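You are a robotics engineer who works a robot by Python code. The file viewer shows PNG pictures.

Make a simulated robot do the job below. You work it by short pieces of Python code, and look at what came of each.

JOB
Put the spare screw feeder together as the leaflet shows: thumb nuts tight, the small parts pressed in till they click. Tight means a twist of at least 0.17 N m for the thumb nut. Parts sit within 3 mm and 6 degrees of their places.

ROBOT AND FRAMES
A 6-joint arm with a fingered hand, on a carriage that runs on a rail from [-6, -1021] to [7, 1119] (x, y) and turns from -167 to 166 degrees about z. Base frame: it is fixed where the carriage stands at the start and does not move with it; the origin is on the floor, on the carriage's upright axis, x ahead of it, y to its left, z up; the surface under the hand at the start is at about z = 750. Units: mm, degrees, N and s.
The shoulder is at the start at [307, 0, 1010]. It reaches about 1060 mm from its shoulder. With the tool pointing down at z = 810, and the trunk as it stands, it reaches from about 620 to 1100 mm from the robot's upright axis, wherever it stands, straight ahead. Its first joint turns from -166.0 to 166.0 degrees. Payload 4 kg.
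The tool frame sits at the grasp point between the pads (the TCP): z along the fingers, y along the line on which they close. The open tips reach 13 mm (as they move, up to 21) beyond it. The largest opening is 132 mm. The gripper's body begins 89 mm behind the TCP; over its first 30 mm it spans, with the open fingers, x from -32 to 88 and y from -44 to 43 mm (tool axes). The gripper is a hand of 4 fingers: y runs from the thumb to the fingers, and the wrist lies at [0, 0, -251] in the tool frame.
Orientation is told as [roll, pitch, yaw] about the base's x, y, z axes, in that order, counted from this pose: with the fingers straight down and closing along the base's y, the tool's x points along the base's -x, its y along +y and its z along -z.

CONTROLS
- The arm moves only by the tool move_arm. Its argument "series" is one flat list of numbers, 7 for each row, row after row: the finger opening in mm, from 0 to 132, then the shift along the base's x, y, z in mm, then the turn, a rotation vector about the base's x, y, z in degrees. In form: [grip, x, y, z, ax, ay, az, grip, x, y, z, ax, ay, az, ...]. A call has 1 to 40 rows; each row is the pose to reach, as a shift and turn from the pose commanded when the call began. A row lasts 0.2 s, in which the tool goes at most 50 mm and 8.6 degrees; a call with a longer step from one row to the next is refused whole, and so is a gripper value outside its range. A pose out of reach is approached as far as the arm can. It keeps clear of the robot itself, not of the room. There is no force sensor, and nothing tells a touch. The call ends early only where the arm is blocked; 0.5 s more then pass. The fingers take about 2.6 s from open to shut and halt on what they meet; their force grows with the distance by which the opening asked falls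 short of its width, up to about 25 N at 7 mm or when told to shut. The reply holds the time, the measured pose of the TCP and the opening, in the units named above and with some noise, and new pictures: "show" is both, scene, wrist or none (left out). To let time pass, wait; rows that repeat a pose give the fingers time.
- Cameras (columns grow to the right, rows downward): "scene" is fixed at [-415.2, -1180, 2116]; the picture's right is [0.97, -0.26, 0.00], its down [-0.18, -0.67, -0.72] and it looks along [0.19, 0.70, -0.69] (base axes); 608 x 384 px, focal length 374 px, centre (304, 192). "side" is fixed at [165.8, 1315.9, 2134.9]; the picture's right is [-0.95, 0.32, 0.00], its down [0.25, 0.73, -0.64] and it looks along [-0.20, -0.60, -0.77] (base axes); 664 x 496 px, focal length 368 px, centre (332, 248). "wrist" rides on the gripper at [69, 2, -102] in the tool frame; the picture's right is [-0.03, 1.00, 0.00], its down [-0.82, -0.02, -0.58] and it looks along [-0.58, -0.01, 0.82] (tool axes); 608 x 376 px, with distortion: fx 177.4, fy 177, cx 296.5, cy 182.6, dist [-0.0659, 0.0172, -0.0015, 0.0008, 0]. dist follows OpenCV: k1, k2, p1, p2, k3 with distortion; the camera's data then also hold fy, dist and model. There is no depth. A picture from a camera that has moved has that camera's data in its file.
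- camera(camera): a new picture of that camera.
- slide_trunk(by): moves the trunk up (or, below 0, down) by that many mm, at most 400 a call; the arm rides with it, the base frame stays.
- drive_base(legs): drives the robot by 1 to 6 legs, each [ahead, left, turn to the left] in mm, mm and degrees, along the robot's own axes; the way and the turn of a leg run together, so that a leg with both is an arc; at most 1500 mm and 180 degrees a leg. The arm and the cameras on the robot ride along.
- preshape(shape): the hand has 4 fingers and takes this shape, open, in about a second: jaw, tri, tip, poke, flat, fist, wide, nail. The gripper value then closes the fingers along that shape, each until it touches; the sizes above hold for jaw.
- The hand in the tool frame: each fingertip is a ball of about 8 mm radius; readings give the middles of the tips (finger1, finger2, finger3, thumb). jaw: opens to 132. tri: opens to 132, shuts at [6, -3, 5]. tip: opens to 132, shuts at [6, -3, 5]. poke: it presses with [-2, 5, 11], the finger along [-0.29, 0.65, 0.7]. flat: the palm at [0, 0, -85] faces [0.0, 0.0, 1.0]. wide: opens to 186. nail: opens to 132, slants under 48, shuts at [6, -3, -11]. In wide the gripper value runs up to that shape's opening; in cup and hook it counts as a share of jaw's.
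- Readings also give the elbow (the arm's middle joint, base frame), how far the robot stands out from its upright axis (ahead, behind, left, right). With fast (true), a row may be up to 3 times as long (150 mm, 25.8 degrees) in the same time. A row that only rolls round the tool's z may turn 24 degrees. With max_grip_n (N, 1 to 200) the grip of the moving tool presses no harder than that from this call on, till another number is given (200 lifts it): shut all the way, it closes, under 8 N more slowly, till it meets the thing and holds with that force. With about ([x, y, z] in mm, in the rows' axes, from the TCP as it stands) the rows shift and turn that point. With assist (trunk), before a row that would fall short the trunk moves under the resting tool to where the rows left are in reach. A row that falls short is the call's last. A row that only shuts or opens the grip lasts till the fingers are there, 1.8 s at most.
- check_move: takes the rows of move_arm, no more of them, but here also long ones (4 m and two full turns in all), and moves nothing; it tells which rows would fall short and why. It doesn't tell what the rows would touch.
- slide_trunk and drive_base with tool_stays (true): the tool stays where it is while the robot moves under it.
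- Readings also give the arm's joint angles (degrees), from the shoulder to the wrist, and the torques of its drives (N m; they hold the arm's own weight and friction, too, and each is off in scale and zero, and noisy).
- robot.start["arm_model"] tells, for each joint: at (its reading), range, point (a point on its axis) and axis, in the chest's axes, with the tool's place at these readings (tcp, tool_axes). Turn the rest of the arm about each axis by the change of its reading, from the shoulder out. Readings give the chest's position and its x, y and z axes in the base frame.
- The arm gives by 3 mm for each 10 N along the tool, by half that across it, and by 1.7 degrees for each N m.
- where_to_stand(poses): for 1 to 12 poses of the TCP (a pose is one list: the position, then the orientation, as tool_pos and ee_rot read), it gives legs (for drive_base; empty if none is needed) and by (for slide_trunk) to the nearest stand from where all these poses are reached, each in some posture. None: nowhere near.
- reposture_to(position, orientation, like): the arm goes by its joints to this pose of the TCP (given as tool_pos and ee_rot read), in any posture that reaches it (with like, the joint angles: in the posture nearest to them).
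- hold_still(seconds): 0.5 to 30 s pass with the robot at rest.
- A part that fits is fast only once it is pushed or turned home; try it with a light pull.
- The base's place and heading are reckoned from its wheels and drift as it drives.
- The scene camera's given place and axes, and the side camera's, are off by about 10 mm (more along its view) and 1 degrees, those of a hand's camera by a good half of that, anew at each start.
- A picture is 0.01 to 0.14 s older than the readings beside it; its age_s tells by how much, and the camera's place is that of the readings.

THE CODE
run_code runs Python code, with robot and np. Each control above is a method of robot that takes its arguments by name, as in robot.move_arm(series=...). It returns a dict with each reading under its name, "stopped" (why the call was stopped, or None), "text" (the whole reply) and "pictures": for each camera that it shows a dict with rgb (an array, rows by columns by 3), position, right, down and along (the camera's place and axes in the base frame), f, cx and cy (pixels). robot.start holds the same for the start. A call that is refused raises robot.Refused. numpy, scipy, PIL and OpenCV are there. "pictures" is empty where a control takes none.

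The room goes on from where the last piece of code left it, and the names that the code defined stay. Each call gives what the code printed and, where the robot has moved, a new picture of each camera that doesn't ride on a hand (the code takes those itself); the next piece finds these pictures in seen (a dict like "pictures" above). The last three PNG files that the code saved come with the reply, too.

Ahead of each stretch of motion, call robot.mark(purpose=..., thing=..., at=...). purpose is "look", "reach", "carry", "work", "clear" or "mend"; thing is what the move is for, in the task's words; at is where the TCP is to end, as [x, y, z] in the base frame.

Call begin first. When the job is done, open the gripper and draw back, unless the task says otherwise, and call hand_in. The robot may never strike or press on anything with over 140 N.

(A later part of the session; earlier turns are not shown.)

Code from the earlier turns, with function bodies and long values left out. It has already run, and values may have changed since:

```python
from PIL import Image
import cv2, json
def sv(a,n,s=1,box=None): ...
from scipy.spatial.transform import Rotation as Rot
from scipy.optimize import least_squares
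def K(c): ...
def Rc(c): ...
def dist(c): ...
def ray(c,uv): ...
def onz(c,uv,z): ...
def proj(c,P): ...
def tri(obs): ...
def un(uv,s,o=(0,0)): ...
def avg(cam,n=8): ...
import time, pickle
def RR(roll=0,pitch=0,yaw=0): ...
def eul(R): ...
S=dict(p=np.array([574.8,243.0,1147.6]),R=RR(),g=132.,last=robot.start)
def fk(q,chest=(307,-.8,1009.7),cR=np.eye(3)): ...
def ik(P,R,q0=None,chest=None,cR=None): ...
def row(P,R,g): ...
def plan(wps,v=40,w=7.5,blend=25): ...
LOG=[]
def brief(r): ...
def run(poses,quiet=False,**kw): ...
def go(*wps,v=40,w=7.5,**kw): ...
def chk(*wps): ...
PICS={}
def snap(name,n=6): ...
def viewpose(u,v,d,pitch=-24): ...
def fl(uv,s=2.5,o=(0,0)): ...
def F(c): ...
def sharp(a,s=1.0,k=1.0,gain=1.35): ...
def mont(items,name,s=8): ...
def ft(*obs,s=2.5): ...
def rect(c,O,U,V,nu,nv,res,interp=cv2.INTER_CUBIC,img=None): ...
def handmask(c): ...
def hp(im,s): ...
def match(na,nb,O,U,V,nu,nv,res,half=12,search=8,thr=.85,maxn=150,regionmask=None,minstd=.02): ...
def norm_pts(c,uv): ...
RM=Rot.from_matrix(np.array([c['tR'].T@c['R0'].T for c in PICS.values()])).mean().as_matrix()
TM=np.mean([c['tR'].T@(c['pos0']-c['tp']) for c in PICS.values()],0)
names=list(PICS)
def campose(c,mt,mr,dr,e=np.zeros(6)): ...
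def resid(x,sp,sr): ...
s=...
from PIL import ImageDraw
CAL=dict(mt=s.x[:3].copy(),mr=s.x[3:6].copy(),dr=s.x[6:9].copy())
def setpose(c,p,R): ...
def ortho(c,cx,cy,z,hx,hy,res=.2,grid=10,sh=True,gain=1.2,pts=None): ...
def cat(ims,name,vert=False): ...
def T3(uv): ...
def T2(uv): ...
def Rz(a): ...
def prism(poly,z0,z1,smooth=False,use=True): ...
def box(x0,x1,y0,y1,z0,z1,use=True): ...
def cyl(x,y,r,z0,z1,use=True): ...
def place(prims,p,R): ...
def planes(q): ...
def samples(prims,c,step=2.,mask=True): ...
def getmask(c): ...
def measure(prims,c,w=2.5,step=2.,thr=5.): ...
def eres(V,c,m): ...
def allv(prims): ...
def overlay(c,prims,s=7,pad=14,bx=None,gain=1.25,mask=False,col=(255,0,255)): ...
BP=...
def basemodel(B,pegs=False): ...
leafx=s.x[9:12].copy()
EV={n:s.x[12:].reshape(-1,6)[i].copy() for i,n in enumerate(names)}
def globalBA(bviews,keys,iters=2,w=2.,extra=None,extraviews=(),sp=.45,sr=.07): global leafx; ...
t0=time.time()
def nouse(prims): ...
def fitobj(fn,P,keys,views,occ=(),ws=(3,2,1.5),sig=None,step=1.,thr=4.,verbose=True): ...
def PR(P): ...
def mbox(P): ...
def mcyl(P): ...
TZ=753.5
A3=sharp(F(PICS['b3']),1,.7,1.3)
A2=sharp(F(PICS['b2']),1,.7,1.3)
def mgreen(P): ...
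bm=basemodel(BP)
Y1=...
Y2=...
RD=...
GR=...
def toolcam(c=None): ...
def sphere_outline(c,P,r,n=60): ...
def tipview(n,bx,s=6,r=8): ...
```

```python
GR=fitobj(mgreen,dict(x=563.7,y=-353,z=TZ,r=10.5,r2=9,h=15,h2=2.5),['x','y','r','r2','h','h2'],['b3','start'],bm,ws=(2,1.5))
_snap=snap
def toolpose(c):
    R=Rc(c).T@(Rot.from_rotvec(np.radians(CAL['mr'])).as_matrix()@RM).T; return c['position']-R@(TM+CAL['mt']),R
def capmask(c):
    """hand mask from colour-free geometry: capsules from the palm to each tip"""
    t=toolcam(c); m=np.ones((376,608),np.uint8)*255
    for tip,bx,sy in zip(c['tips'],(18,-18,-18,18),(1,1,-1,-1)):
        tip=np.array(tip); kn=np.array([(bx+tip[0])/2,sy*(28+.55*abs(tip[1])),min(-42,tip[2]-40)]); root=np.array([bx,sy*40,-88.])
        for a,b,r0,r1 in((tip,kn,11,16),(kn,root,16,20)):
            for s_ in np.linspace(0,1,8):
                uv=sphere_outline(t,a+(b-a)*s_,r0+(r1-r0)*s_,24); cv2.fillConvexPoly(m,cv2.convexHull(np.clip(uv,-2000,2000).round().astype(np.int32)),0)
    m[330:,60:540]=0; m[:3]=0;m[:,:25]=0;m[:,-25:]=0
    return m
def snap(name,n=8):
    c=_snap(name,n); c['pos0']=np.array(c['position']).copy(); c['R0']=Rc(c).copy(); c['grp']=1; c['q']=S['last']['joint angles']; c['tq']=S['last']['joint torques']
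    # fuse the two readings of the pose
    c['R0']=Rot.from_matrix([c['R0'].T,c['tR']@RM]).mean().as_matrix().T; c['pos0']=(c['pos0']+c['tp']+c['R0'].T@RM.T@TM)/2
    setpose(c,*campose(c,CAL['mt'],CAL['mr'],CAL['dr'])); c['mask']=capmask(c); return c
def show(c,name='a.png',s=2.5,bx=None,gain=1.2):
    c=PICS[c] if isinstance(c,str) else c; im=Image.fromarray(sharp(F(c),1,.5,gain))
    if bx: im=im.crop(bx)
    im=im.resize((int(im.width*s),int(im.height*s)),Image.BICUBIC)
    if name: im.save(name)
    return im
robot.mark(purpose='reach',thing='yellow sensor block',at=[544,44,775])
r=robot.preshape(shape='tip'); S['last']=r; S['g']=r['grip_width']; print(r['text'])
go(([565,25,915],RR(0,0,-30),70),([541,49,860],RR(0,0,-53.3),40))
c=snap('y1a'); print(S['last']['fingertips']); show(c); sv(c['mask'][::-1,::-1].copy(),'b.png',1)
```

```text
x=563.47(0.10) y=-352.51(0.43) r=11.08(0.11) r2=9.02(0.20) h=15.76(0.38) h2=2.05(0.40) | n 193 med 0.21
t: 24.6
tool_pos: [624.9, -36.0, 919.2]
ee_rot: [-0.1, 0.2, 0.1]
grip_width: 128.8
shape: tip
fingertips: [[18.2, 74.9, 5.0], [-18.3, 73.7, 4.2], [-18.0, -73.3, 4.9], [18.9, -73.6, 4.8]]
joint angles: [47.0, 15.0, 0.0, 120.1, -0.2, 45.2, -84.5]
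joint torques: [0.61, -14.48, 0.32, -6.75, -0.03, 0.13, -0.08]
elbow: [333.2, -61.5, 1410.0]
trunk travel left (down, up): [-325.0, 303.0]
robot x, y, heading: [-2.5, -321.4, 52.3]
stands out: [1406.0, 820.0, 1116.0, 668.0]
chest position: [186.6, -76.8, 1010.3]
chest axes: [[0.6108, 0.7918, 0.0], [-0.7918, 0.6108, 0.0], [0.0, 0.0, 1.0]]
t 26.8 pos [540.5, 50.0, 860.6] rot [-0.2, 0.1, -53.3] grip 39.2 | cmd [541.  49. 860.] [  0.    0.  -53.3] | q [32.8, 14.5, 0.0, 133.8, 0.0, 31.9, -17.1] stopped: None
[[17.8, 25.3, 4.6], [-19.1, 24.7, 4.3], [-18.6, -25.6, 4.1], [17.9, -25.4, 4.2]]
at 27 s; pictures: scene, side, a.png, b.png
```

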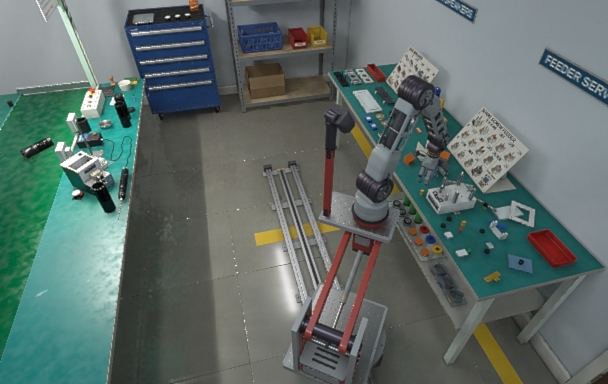

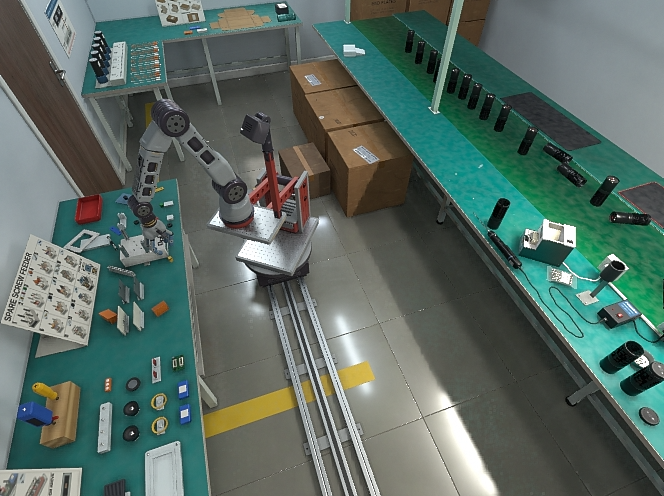

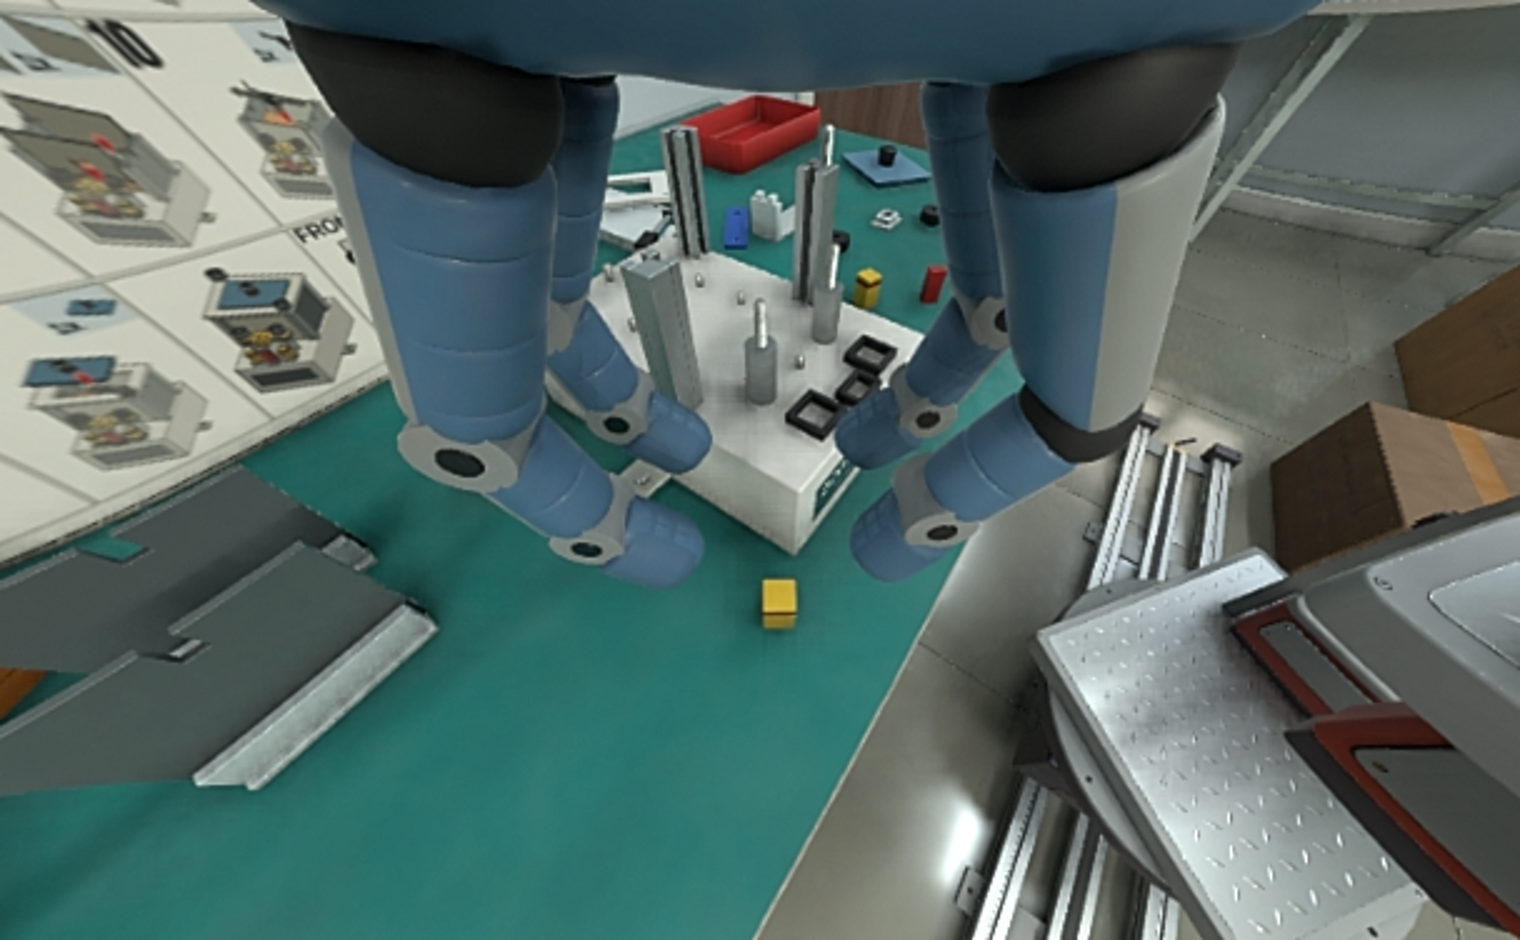

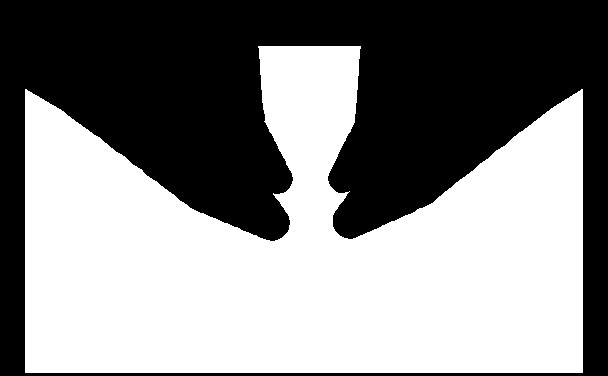

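```python
tc=toolcam()
def onx(uv,x):
    o,d=ray(tc,fl(uv)); return o+d*(x-o[0])/d[0]
def two(un_,uf):
    t2=dict(tc); t2['position']=tc['position']+[36,0,0]; return tri([(tc,fl(un_)),(t2,fl(uf))])
for g,(a,b,pip,a2,b2) in {132:((450,541),(506,414),(398,448),(1097,524),(1035,405)),112:((467,540),(519,414),(378,438),(1072,526),(1020,406)),85:((495,541),(543,416),(387,443),(1029,526),(996,409)),39:((585,548),(617,425),(460,462),(941,532),(927,420))}.items():
    print(g,'DIP',two(a,b),two(a2,b2),'PIP',onx(pip,29))
globalBA(['start','a1','b0','b1','b2','b3','y1a'],list(BP),iters=2,w=2.5)
overlay('y1a',basemodel(BP),7).save('a.png')
```

```text
132 DIP (array([ 25.68,  68.17, -21.35]), [0.1, 0.1]) (array([ 24.77, -68.42, -20.74]), [0.3, 0.3]) PIP [ 29.    53.69 -55.39]
112 DIP (array([ 25.04,  65.31, -20.52]), [0.0, 0.0]) (array([ 24.08, -64.53, -19.27]), [0.4, 0.4]) PIP [ 29.    54.97 -57.6 ]
85 DIP (array([ 24.86,  59.72, -19.45]), [0.1, 0.1]) (array([ 20.99, -59.49, -14.48]), [1.6, 1.6]) PIP [ 29.    54.48 -56.52]
39 DIP (array([ 24.67,  41.88, -15.16]), [0.3, 0.3]) (array([ 18.62, -41.77,  -7.91]), [2.2, 2.2]) PIP [ 29.    46.76 -51.88]
{'start': 0.235, 'a1': 0.184, 'b0': 0.119, 'b1': 0.125, 'b2': 0.156, 'b3': 0.139, 'y1a': 0.285}
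{'mt': array([ 1.03, -0.06, -0.22]), 'mr': array([0.25, 0.35, 0.07]), 'dr': array([ 0.48, -0.43, -0.03])} [0.66 0.69 1.13 0.04 0.04 0.07 0.5  0.48 0.05]
{'x': 647.33, 'y': -44.19, 'z': 812.35, 'yaw': -0.22, 'L': 97.55, 'W': 63.58, 'H': 58.81, 'pf': -24.68, 'pr': 64.9, 'py': 54.82, 'ph': 69.87, 'pc': 2.45, 'sx': -80.37, 'sy': 26.08, 'so': 10.33, 'si': 7.33, 'sh': 3.21, 'rx': -87.9, 'rox': 7.48, 'roy': 10.27, 'ox': -51.56, 'oy': 27.93, 'orad': 6.95, 'oh': 30.13, 'st': 50.69, 'sr': 1.97, 'ts': 85.86, 'tox': 2.53, 'toy': 2.38}
start [ 0.03 -0.11  0.36 -0.05 -0.03  0.02]
a1 [ 0.38  0.26 -0.36 -0.07  0.04  0.02]
L1 [-0.43 -0.71  0.61  0.01 -0.02  0.  ]
L2 [0.32 0.12 1.01 0.06 0.02 0.01]
L3 [-0.11  0.79 -1.29  0.03  0.   -0.05]
b0 [-0.17 -0.31  0.71  0.13  0.04  0.01]
b1 [ 0.5  -0.15 -0.53  0.    0.    0.06]
b2 [-0.17  0.17 -0.34 -0.06 -0.03 -0.04]
b3 [-0.34 -0.15 -0.13 -0.03  0.06 -0.01]
y1a [ 0.09  0.11  0.   -0.03 -0.11  0.01]
at 27 s; pictures: a.png
```

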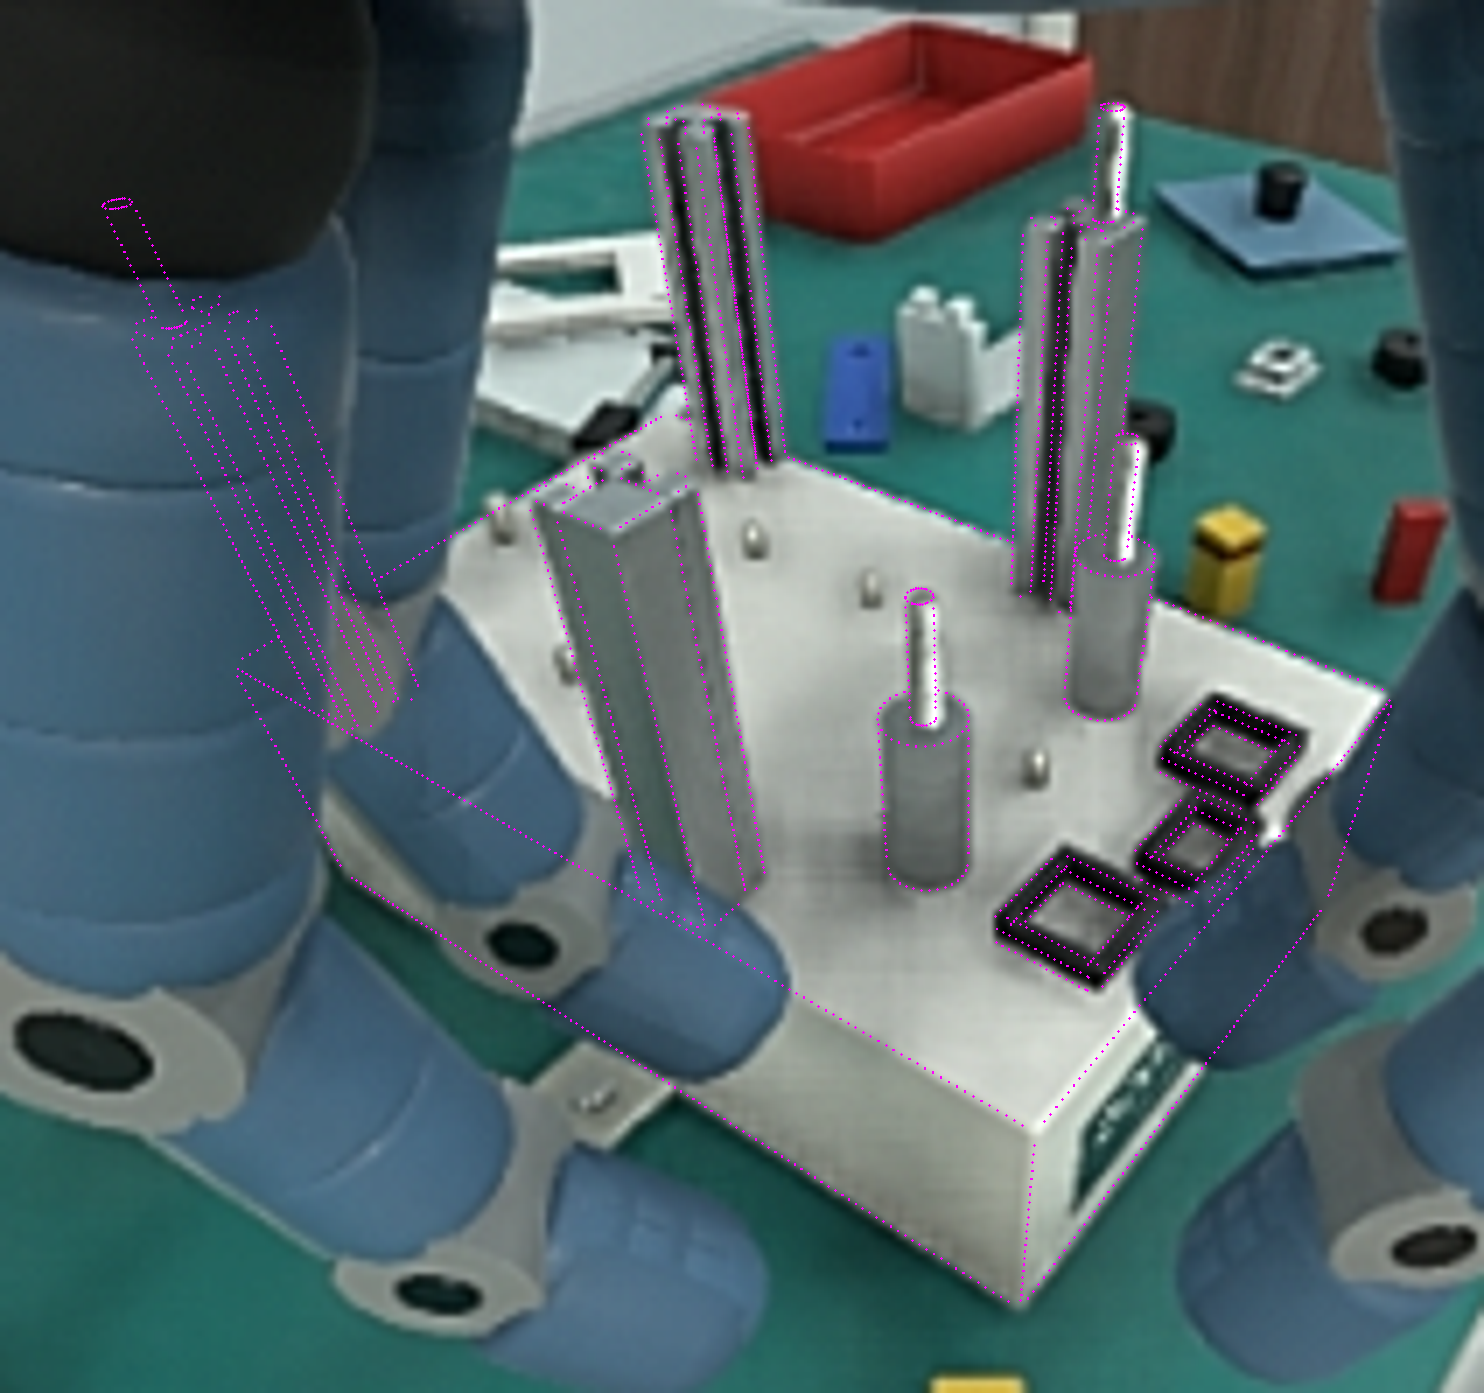

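```python
DONE=[]   # prims of placed parts
def localize(c,extra=(),occ=(),w=(2.5,1.5),sp=.4,sr=.07,verbose=True):
    prims=basemodel(BP)+list(extra)+nouse(DONE)+nouse(list(occ)); V=allv(prims); e=np.zeros(6); d=dict(c)
    for w_ in w:
        m=measure(prims,c,w_,2.)
        if m is None or len(m['a'])<10: print('no base in view'); return c
        def f(e):
            setpose(d,*campose(c,CAL['mt'],CAL['mr'],CAL['dr'],e)); return np.r_[eres(V,d,m)/.4,e[:3]/sp,e[3:]/sr]
        s_=least_squares(f,e,loss='cauchy' if w_<2 else 'soft_l1'); e=s_.x; setpose(c,*campose(c,CAL['mt'],CAL['mr'],CAL['dr'],e))
    c['e']=e
    if verbose: print('loc e',e,'sd',np.sqrt(np.diag(np.linalg.inv(s_.jac.T@s_.jac))),'n',len(m['a']),'med',round(np.median(np.abs(s_.fun))*.4,2))
    return c
def where(c):
    p,R=toolpose(c); print('tool',p,eul(R),'err',p-c['cmd'][0],np.degrees(Rot.from_matrix(R@c['cmd'][1].T).as_rotvec())); return p,R
def fingers(ty,tz=4.7):
    T=[8,25,52,63,74]; f=lambda v:np.interp(ty,T,v)
    return np.array([[ty,tz],[f([27,42,59.7,65,68]),f([-13,-15,-19.5,-20.5,-21])],[f([41,47.5,55.5,56,54.5]),f([-46,-50.5,-55,-56,-54])],[35,-92]]),[8,9.5,11.5,13]
def handballs(tys,tzs=(4.7,)*4):
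    out=[]
    for ty,tz,x,sy in zip(tys,tzs,(18,-18,-18,18),(1,1,-1,-1)):
        J,r=fingers(abs(ty),tz)
        for k in range(3):
            for s_ in np.linspace(0,1,7): q=J[k]+(J[k+1]-J[k])*s_; out.append([x,sy*q[0],q[1],r[k]+(r[k+1]-r[k])*s_])
    return np.array(out)
def capmask(c):
    t=toolcam(c); m=np.ones((376,608),np.uint8)*255; tp=np.array(c['tips'])
    for b in handballs(tp[:,1],tp[:,2]):
        uv=sphere_outline(t,b[:3],b[3]+2,24); cv2.fillConvexPoly(m,cv2.convexHull(np.clip(uv,-2000,2000).round().astype(np.int32)),0)
    m[330:,60:540]=0; m[:3]=0;m[:,:25]=0;m[:,-25:]=0
    return m
def clear(P,R,tys,prims):
    B=handballs(np.broadcast_to(tys,4)); X=B[:,:3]@R.T+P; best=[]
    for k,q in enumerate(prims):
        N,D=planes(q); d=(X@N.T-D).max(1)-B[:,3]; i=d.argmin(); best.append((round(float(d[i]),1),k,B[i,:3].round().tolist()))
    return sorted(best)[:3]
bm=basemodel(BP); TZ=BP['z']-BP['H']
Y1=fitobj(mbox,Y1,['x','y','z','yaw','a','b','h'],['b3','start','y1a'],bm,sig=dict(yaw=20))
c=PICS['y1a']; p,R=where(c); c['mask']=capmask(c)
v=F(c).copy(); v[c['mask'][::-1,::-1]==0,0]=160; sv(v,'b.png',1.5)
R1=RR(0,0,Y1['yaw']-90); G=np.array([Y1['x'],Y1['y'],TZ+17])-R1@[-18.3,0,4.6]; print(G,clear(G,R1,24,bm))
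robot.mark(purpose='reach',thing='yellow sensor block',at=G.tolist())
go((G+[0,0,40],R1,36),(G,R1,36,20))
c=snap('y1b'); localize(c); p,R=where(c)
Y=fitobj(mbox,Y1,['x','y','yaw'],[c],bm); print('block in tool',R.T@(np.array([Y['x'],Y['y'],TZ+17])-p),c['tips'])
overlay(c,mbox(Y)+bm,5,bx=(190,90,430,280)).save('a.png')
```

```text
x=539.19(0.06) y=49.52(0.07) z=753.87(0.52) yaw=36.78(0.65) a=14.04(0.13) b=14.19(0.14) h=23.95(0.60) | n 170 med 0.11
tool [540.47  49.83 860.5 ] [ -0.09   0.01 -53.23] err [-0.53  0.83  0.5 ] [-0.04  0.08  0.07]
[528.23  64.18 775.14] [(22.3, 0, [-18.0, -24.0, 5.0]), (32.7, 19, [-18.0, -27.0, 1.0]), (32.7, 22, [-18.0, -27.0, 1.0])]
t 28.2 pos [530.5, 66.5, 784.1] rot [1.2, -0.6, -53.0] grip 38.2 | cmd [528.23  64.18 775.14] [  0.     0.   -53.22] | q [29.6, 24.6, 0.0, 137.2, -1.1, 16.9, -13.3] stopped: None
loc e [ 1.19  0.16 -0.9  -0.08 -0.01  0.14] sd [0.27 0.18 0.27 0.08 0.06 0.07] n 535 med 0.24
tool [531.76  66.6  783.24] [  1.17  -0.69 -52.84] err [3.52 2.42 8.1 ] [ 0.15 -1.35  0.38]
x=542.02(1.20) y=46.29(0.79) yaw=22.95(7.43) | n 14 med 0.19
block in tool [-22.23  -4.36  12.88] [[17.9, 26.5, 5.6], [-17.6, 23.2, 1.2], [-18.6, -25.3, 6.3], [18.4, -25.8, 4.7]]
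at 28 s; pictures: scene, side, b.png, a.png
```

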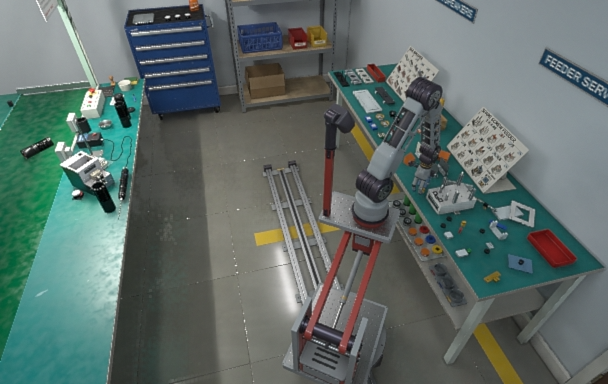

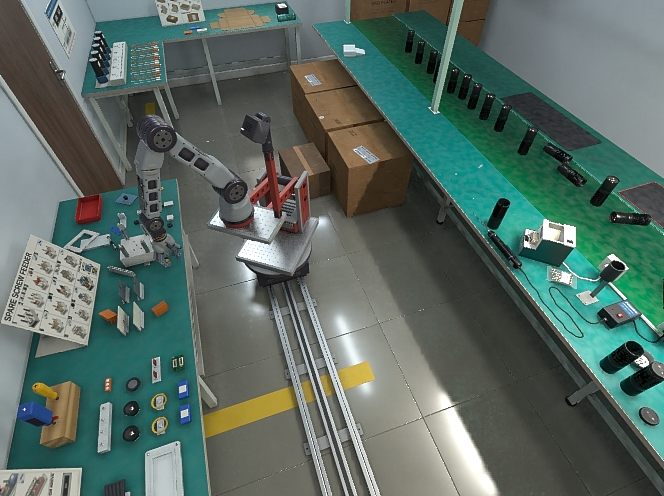

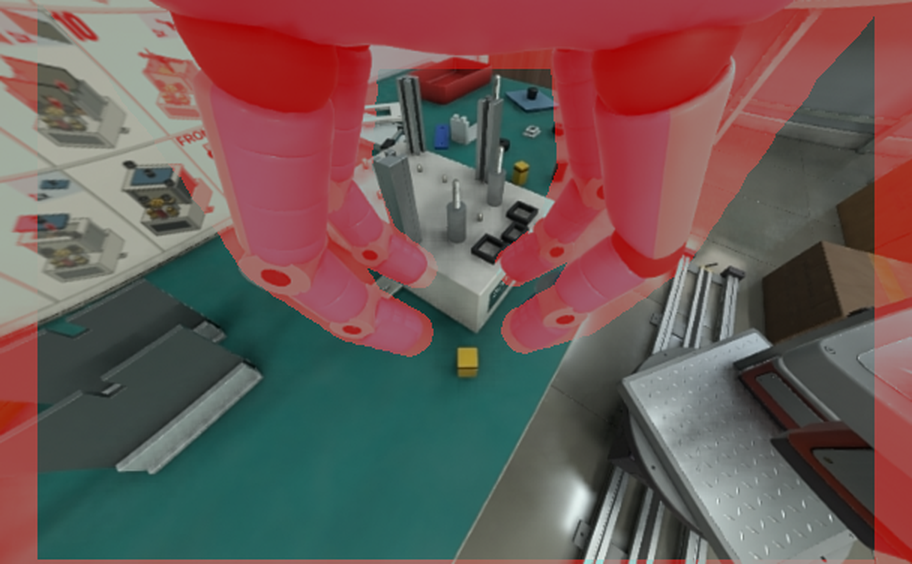

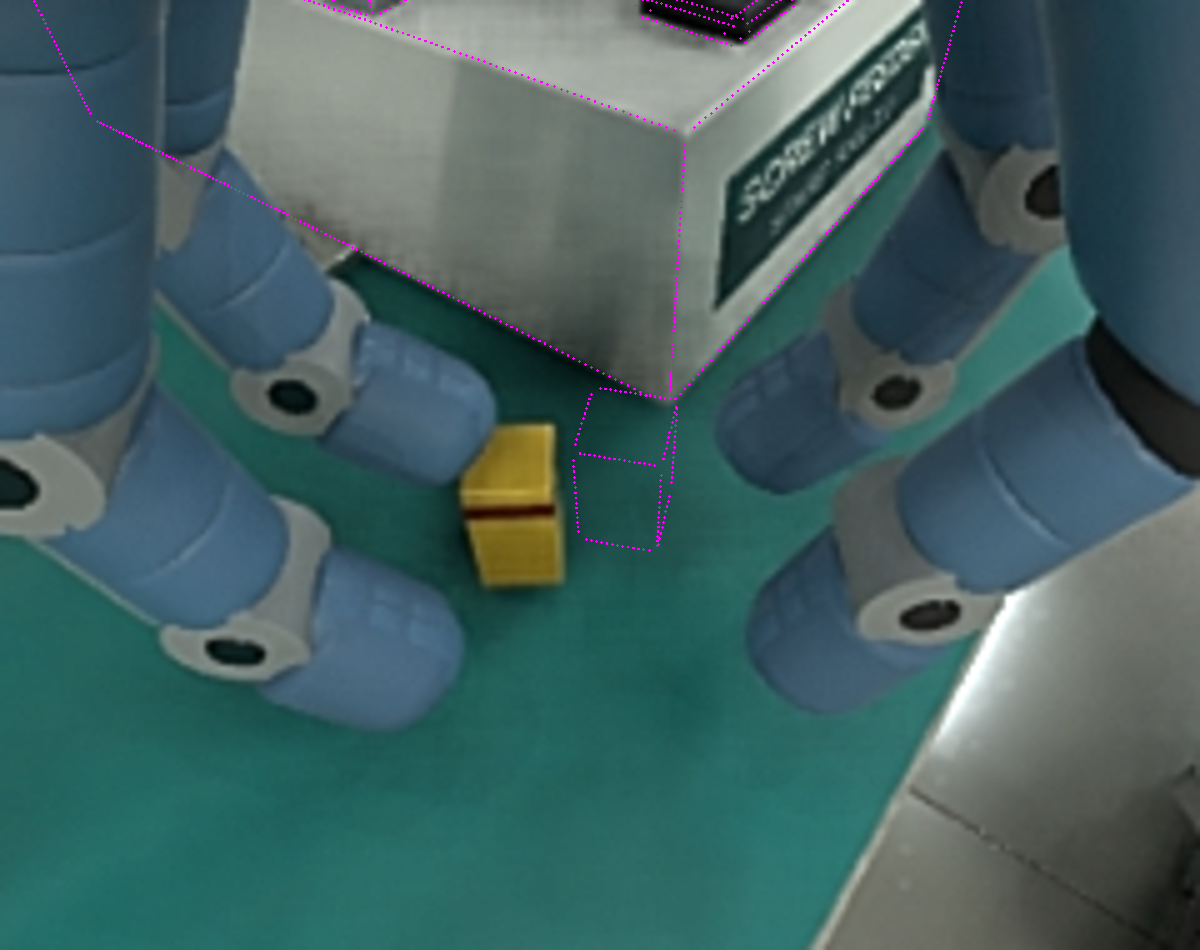

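```python
print(S['last']['text']); print(LOG[-2]['joint torques'])
c=PICS['y1b']; print(onz(c,fl((508,457),5,(190,90)),TZ+24))
q=onz(c,fl((508,457),5,(190,90)),TZ+24)
Y=fitobj(mbox,dict(Y1,x=q[0],y=q[1],rx=0,ry=0),['x','y','yaw','rx','ry'],[c],bm)
print(ik(G,R1)); 
cat([overlay(c,mbox(Y)+mbox(Y1),8,bx=(260,150,350,230)),overlay('y1a',mbox(Y1),8,bx=(270,200,360,280))],'a.png'); show(c,'b.png')
```

```text
t: 28.2
tool_pos: [530.5, 66.5, 784.1]
ee_rot: [1.2, -0.6, -53.0]
grip_width: 38.2
shape: tip
fingertips: [[17.9, 26.5, 5.6], [-17.6, 23.2, 1.2], [-18.6, -25.3, 6.3], [18.4, -25.8, 4.7]]
joint angles: [29.6, 24.6, 0.0, 137.2, -1.1, 16.9, -13.3]
joint torques: [1.74, -4.73, 0.38, 3.78, -0.11, 1.65, 0.08]
elbow: [383.0, 6.9, 1376.6]
joints allow a turn about the tool's z of: [190.0, -160.0]
trunk travel left (down, up): [-325.0, 303.0]
robot x, y, heading: [-2.5, -321.3, 52.3]
stands out: [1406.0, 820.0, 1115.0, 668.0]
chest position: [186.1, -76.9, 1010.5]
chest axes: [[0.6106, 0.7919, 0.0005], [-0.7919, 0.6106, -0.0002], [-0.0005, -0.0002, 1.0]]
[0.99, -13.53, 0.31, -5.34, 0.07, 0.2, -0.13]
[553.54  61.9  777.54]
x=552.19(0.12) y=63.18(0.13) yaw=39.53(0.64) rx=2.70(0.60) ry=0.53(0.32) | n 107 med 0.18
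(array([ 29.95,  25.97,   0.  , 137.  ,  -0.02,  17.06, -14.35]), np.float64(0.0))
at 28 s; pictures: a.png, b.png
```

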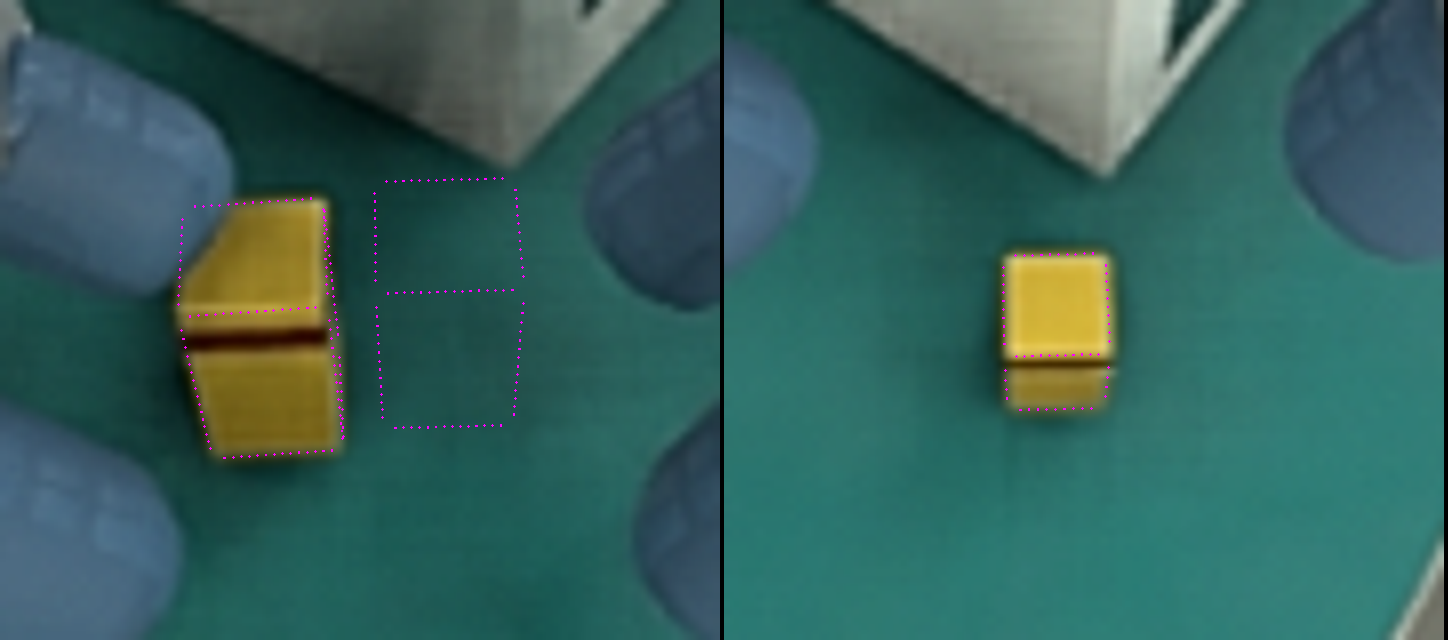

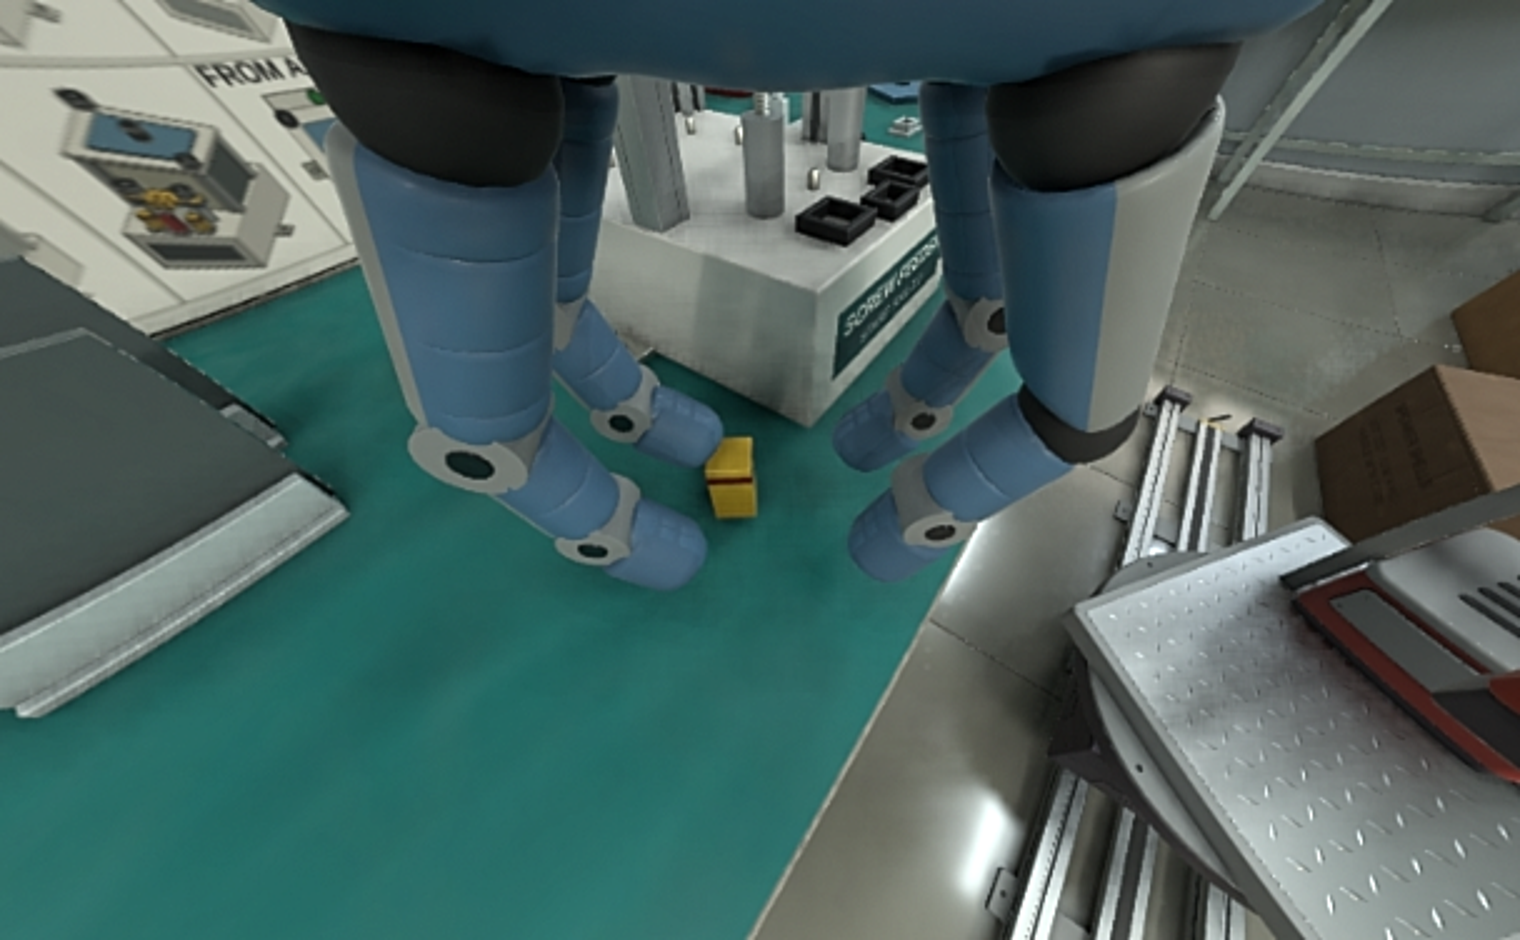

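```python
R1=RR(0,0,-52); G=np.array([552.2,63.2,TZ+17])-R1@[-18.3,0,4.6]
robot.mark(purpose='mend',thing='yellow sensor block',at=(G+[0,0,22]).tolist())
go((S['p']+[2,1.5,12],None,36,5),(S['p']+[3,2,21],None,44,6),(G+[0,0,22],R1,44,8))
c=snap('y1c'); localize(c); p,R=where(c)
Y=fitobj(mbox,dict(Y1,x=552,y=63),['x','y','yaw'],[c],bm,ws=(5,3,2,1.5)); print('block in tool',R.T@(np.array([Y['x'],Y['y'],TZ+17])-p),c['tips'])
overlay(c,mbox(Y)+bm,5,bx=(190,90,430,280)).save('a.png')
```

```text
t 29.9 pos [541.4, 78.9, 796.0] rot [-0.1, 0.1, -52.2] grip 42.9 | cmd [540.93  77.62 797.14] [  0.   0. -52.] | q [28.7, 23.9, 0.0, 133.9, 0.1, 22.3, -14.2] stopped: None
loc e [ 0.12  0.23 -0.13  0.   -0.27  0.01] sd [0.2  0.16 0.2  0.05 0.07 0.04] n 621 med 0.23
tool [541.67  79.12 796.37] [  0.08  -0.1  -52.13] err [ 0.74  1.5  -0.77] [-0.03 -0.13 -0.13]
x=550.08(1.43) y=64.05(2.04) yaw=35.39(2.35) | n 22 med 0.05
block in tool [-17.02  -2.65  25.86] [[17.8, 30.3, 6.2], [-18.8, 30.4, 5.5], [-18.5, -30.3, 6.1], [17.7, -30.9, 5.7]]
at 30 s; pictures: scene, side, a.png
```

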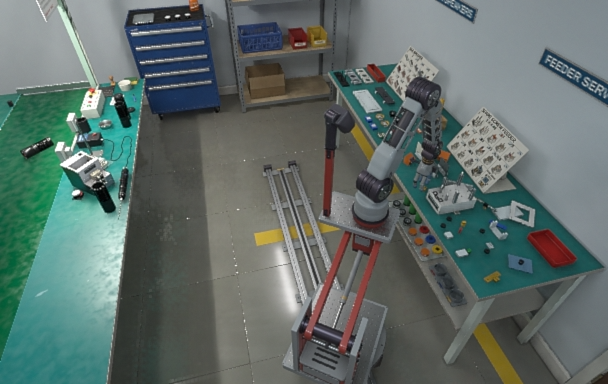

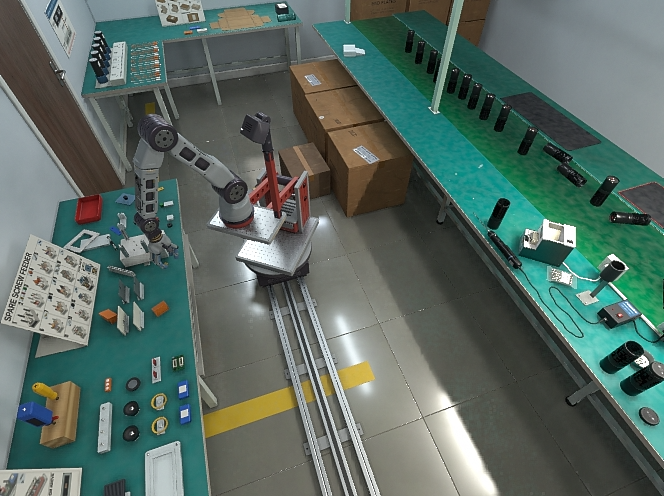

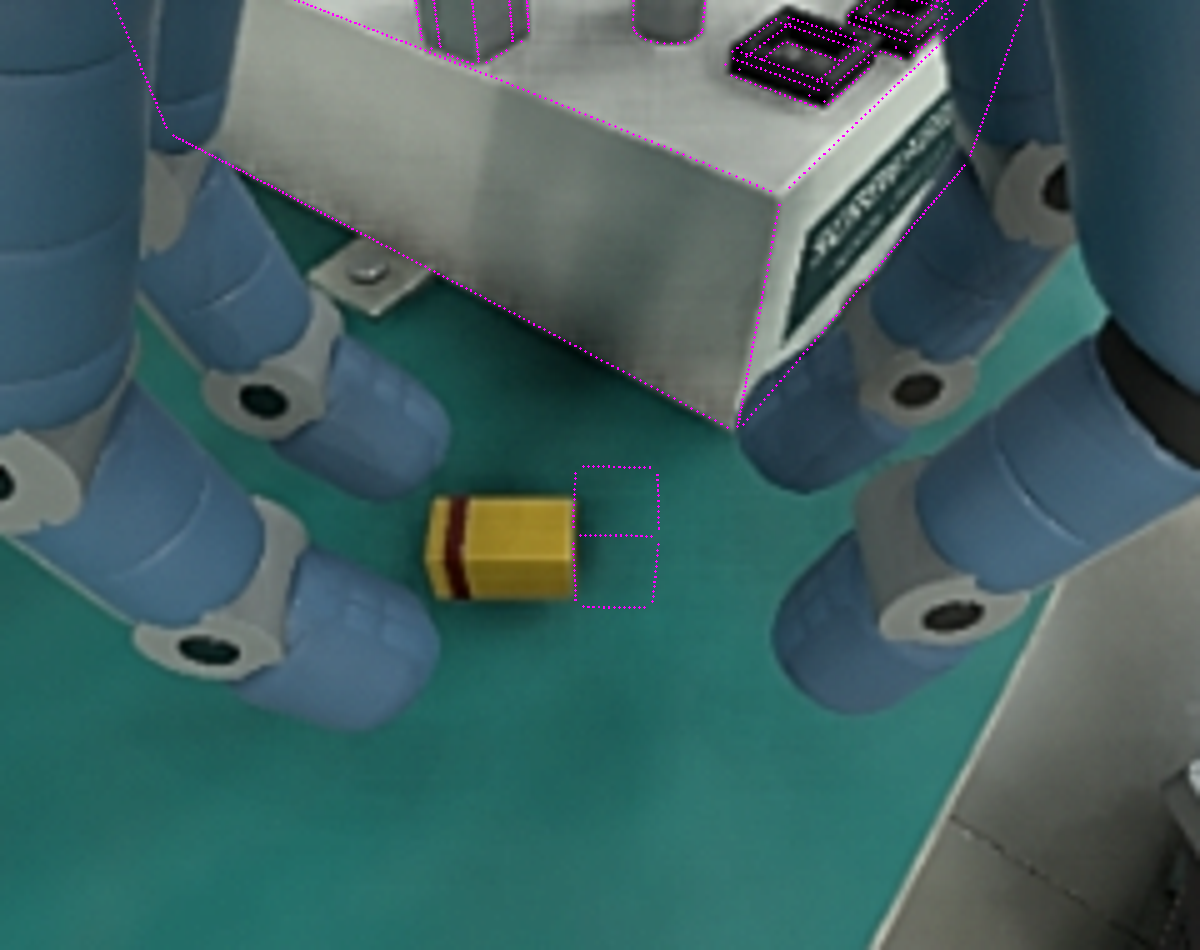

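```python
c=PICS['y1c']; q=onz(c,fl((505,525),5,(190,90)),TZ+14); print(q)
def mlie(P): return place([box(-P['h']/2,P['h']/2,-7,7,0,14)],*PR(P))
YL=fitobj(mlie,dict(x=q[0],y=q[1],z=TZ,yaw=38,h=24),['x','y','yaw','h'],[c],bm,ws=(4,2,1.5))
overlay(c,mlie(YL),8).save('b.png')
for nm,o in dict(d1R=[('a1',(985,683)),('b2',(355,671)),('b3',(432,511))],d1L=[('a1',(836,688)),('b2',(165,674)),('b3',(277,515))],d2R=[('a1',(955,588)),('b2',(408,550))],d2L=[('a1',(828,592)),('b2',(261,553))],w1R=[('a1',(738,694)),('b3',(172,515))],w2R=[('a1',(738,595)),('b3',(250,431))],w2L=[('a1',(576,600)),('b3',(66,436))]).items(): print(nm,ft(*o))
show('a1','a.png',8,(210,195,410,310))
```

```text
[567.09  74.08 767.54]
x=566.16(0.07) y=73.90(0.07) yaw=36.82(0.58) h=22.55(0.12) | n 120 med 0.13
d1R (array([678.99, 147.67, 825.45]), [0.2, 1.4, 1.4])
d1L (array([679.56, 232.83, 825.68]), [1.1, 0.7, 1.5])
d2R (array([737.31, 148.88, 828.3 ]), [0.4, 0.4])
d2L (array([738.51, 230.52, 826.55]), [0.3, 0.3])
w1R (array([679.1 , 286.72, 826.78]), [0.4, 0.4])
w2R (array([739.22, 287.48, 826.19]), [0.0, 0.0])
w2L (array([738.11, 389.83, 826.29]), [0.8, 0.8])
at 30 s; pictures: b.png, a.png
```

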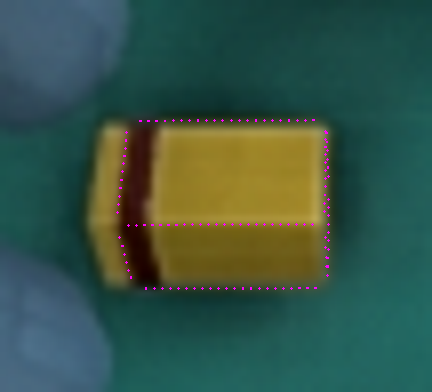

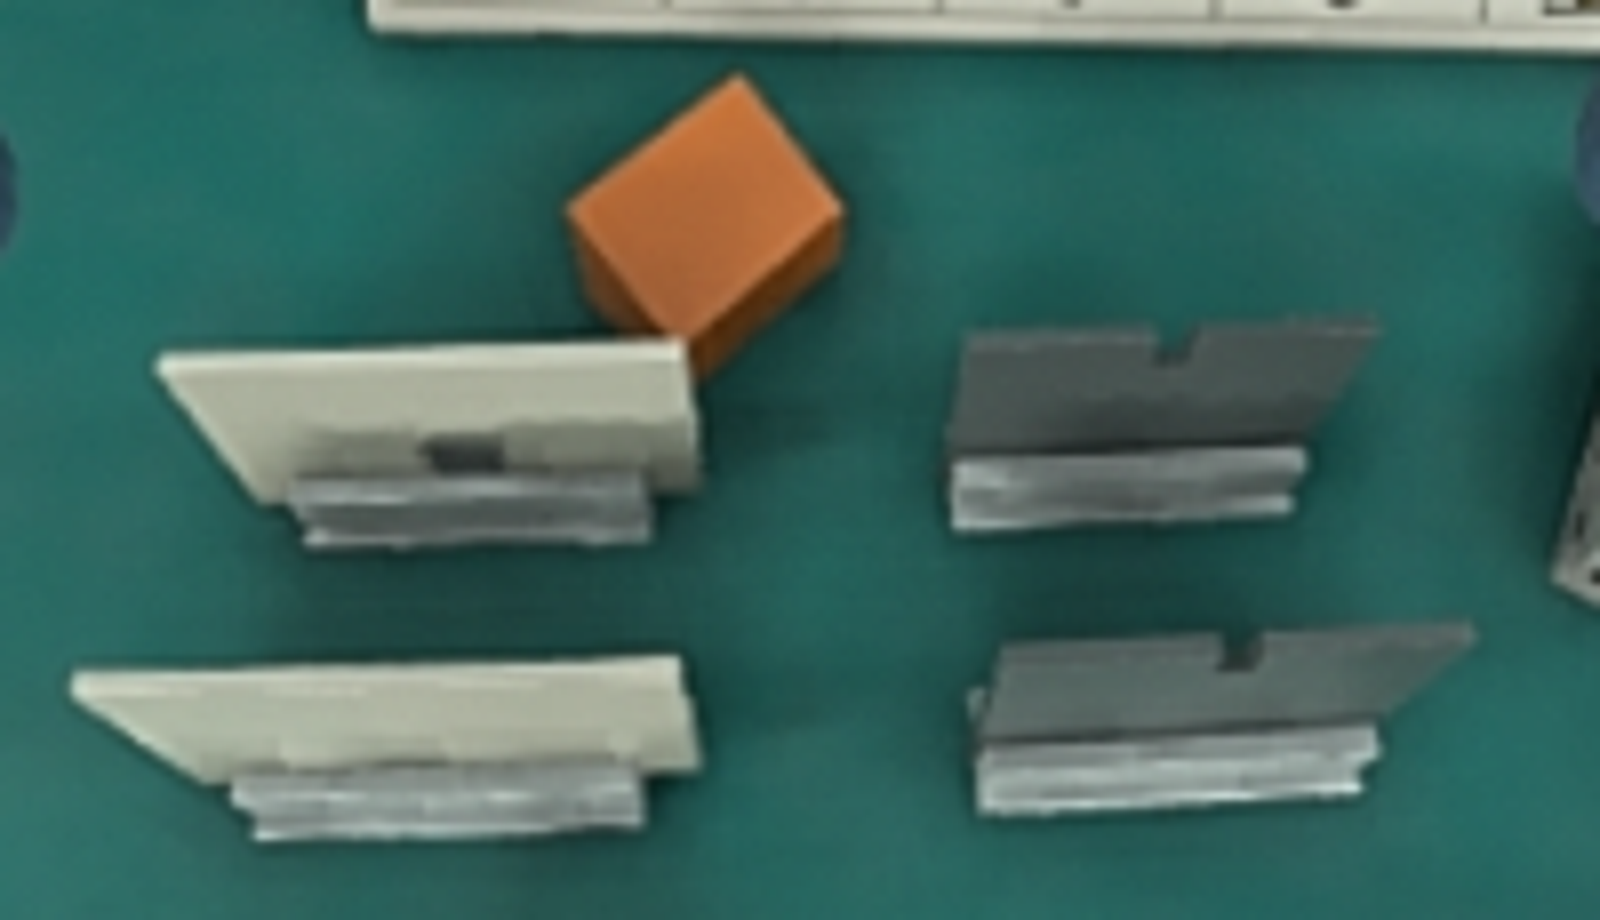

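```python
WALLS=[box(677,683,147,233,TZ,827),box(735,741,147,233,TZ,827),box(677,683,286,391,TZ,827),box(735,741,286,391,TZ,827)]
TABLE=[box(483,1100,-620,1400,TZ-30,TZ)]
BODY=np.array([[x,y,-108,19] for x in(-15,10,40,70) for y in(-25,0,25)]+[[0,0,z,45] for z in(-140,-170,-200,-230,-260)]+[[55,0,-135,30]],float)
def clear(P,R,tys,prims,n=3):
    B=np.r_[handballs(np.broadcast_to(tys,4)),BODY]; X=B[:,:3]@R.T+P; best=[]
    for k,q in enumerate(prims):
        N,D=planes(q); dd=X@N.T-D; d=(np.where(dd.max(1)>0,np.linalg.norm(np.maximum(dd,0),axis=1),dd.max(1)) if q['n']==4 else dd.max(1))-B[:,3]; i=d.argmin(); best.append((round(float(d[i]),1),k,B[i,:3].round().tolist()))
    return sorted(best)[:n]
def pathclear(poses,prims):
    out=[]
    for P,R,g in poses: out.append(clear(P,R,g/2+8,prims,1)[0])
    return min(out)
def pathq(poses):
    q=S['last']['joint angles']; o=[]
    for P,R,g in poses: q,e=ik(P,R,q); o.append(np.r_[q[[0,1,3,4,5,6]],e])
    return np.array(o)
PB=np.array([-18.3,0,5.]); PA=np.array([18.,0,5.])
u=Rz(YL['yaw'])[:,0]; pin=np.array([YL['x'],YL['y'],TZ+9.2])+u*(16-11.27)
Rp=RR(0,45,YL['yaw']); G=pin-Rp@PB
ENV=bm+WALLS+TABLE
print(G,clear(G,Rp,26,ENV),ik(G,Rp))
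path=plan([(S['p']+[0,0,35],RR(0,3,-45),44,20),(G+[0,5,50],RR(0,30,15),40),(G+[0,0,22],Rp,38,15)])
print(pathclear(path,ENV)); print(pathq(path))
Rs=RR(0,-45,-90); pin2=np.array([564,6.5,BP['z']+16.3]); G2=pin2-Rs@PB
print(G2,clear(G2,Rs,[8,15,15,8],ENV),clear(G2,Rs,22,ENV),ik(G2,Rs))
```

```text
[562.42  71.1  779.22] [(1.6, 39, [-18.0, 26.0, 5.0]), (6.6, 0, [18.0, -43.0, -15.0]), (17.4, 1, [18.0, -47.0, -45.0])] (array([ 26.2 ,  49.17,   0.  ,  99.43,  -7.75,  76.02, -95.71]), np.float64(0.0))
(8.5, 1, [-18.0, -48.0, -51.0])
[[ 29.85  21.28 133.26   3.64  26.11 -22.77   0.  ]
 [ 30.92  19.89 131.87   6.31  30.32 -30.73   0.  ]
 [ 31.99  21.48 129.33   8.13  34.56 -39.93   0.  ]
 [ 32.76  23.21 126.66   8.88  38.9  -47.86   0.  ]
 [ 33.24  25.07 123.9    8.91  43.26 -54.92   0.  ]
 [ 33.46  27.   121.09   8.43  47.57 -61.36   0.  ]
 [ 33.44  28.98 118.26   7.6   51.78 -67.37   0.  ]
 [ 33.21  30.97 115.47   6.51  55.87 -73.09   0.  ]
 [ 32.8   32.96 112.73   5.21  59.8  -78.62   0.  ]
 [ 32.23  34.9  110.09   3.74  63.54 -84.02   0.  ]
 [ 31.12  37.52 107.32   1.39  67.37 -87.83   0.  ]
 [ 29.55  40.72 104.55  -1.62  71.2  -90.38   0.  ]
 [ 27.91  43.84 102.02  -4.64  74.75 -93.11   0.  ]
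 [ 26.21  46.85  99.76  -7.69  77.99 -95.98   0.  ]]
[564.    22.98 819.25] [(4.6, 0, [18.0, -8.0, 5.0]), (7.7, 1, [-18.0, 37.0, -25.0]), (11.5, 20, [-18.0, 15.0, 5.0])] [(2.9, 1, [-18.0, 39.0, -15.0]), (4.8, 0, [18.0, 22.0, 5.0]), (7.8, 3, [-18.0, 39.0, -15.0])] (array([ 16.03,  36.47,   0.  , 120.48, -40.7 ,  60.87,  68.83]), np.float64(0.0))
at 30 s; pictures: none, as the robot has not moved
```

```python
robot.mark(purpose='mend',thing='yellow sensor block',at=G.tolist())
go((S['p']+[0,0,35],RR(0,3,-45),44,20),(G+[0,8,50],RR(0,30,15),40),(G+[0,3,30],Rp,36,15),(G+[0,0,18],Rp,36,6))
c=snap('y1d'); localize(c); p,R=where(c)
YL['h']=25.7; YL['x']+=1.55*u[0]; YL['y']+=1.55*u[1]
YL=fitobj(mlie,YL,['x','y','yaw','h','z'],[c,'y1c'],bm,ws=(2,1.5),sig=dict(h=.5,z=.5)); print(c['tips'])
overlay(c,mlie(YL)+bm,5,bx=(190,90,430,280)).save('a.png')
```

```text
t 33.7 pos [563.3, 73.2, 796.6] rot [-0.3, 45.3, 36.8] grip 36.1 | cmd [562.42  71.1  797.22] [ 0.   45.   36.82] | q [26.0, 47.6, 0.0, 99.2, -7.9, 78.1, -95.7] stopped: None
loc e [ 1.3   1.54  0.46 -0.04 -0.   -0.63] sd [0.08 0.12 0.15 0.05 0.04 0.02] n 1805 med 0.3
tool [564.41  74.87 797.43] [-0.38 45.3  36.11] err [1.99 3.77 0.21] [-0.39  0.08 -0.45]
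x=566.44(0.07) y=76.24(0.07) yaw=36.48(0.49) h=25.98(0.12) z=756.25(0.17) | n 205 med 0.29
[[18.5, 26.3, 5.0], [-17.3, 26.2, 4.4], [-18.4, -26.6, 5.3], [18.2, -26.1, 6.4]]
at 34 s; pictures: scene, side, a.png
```

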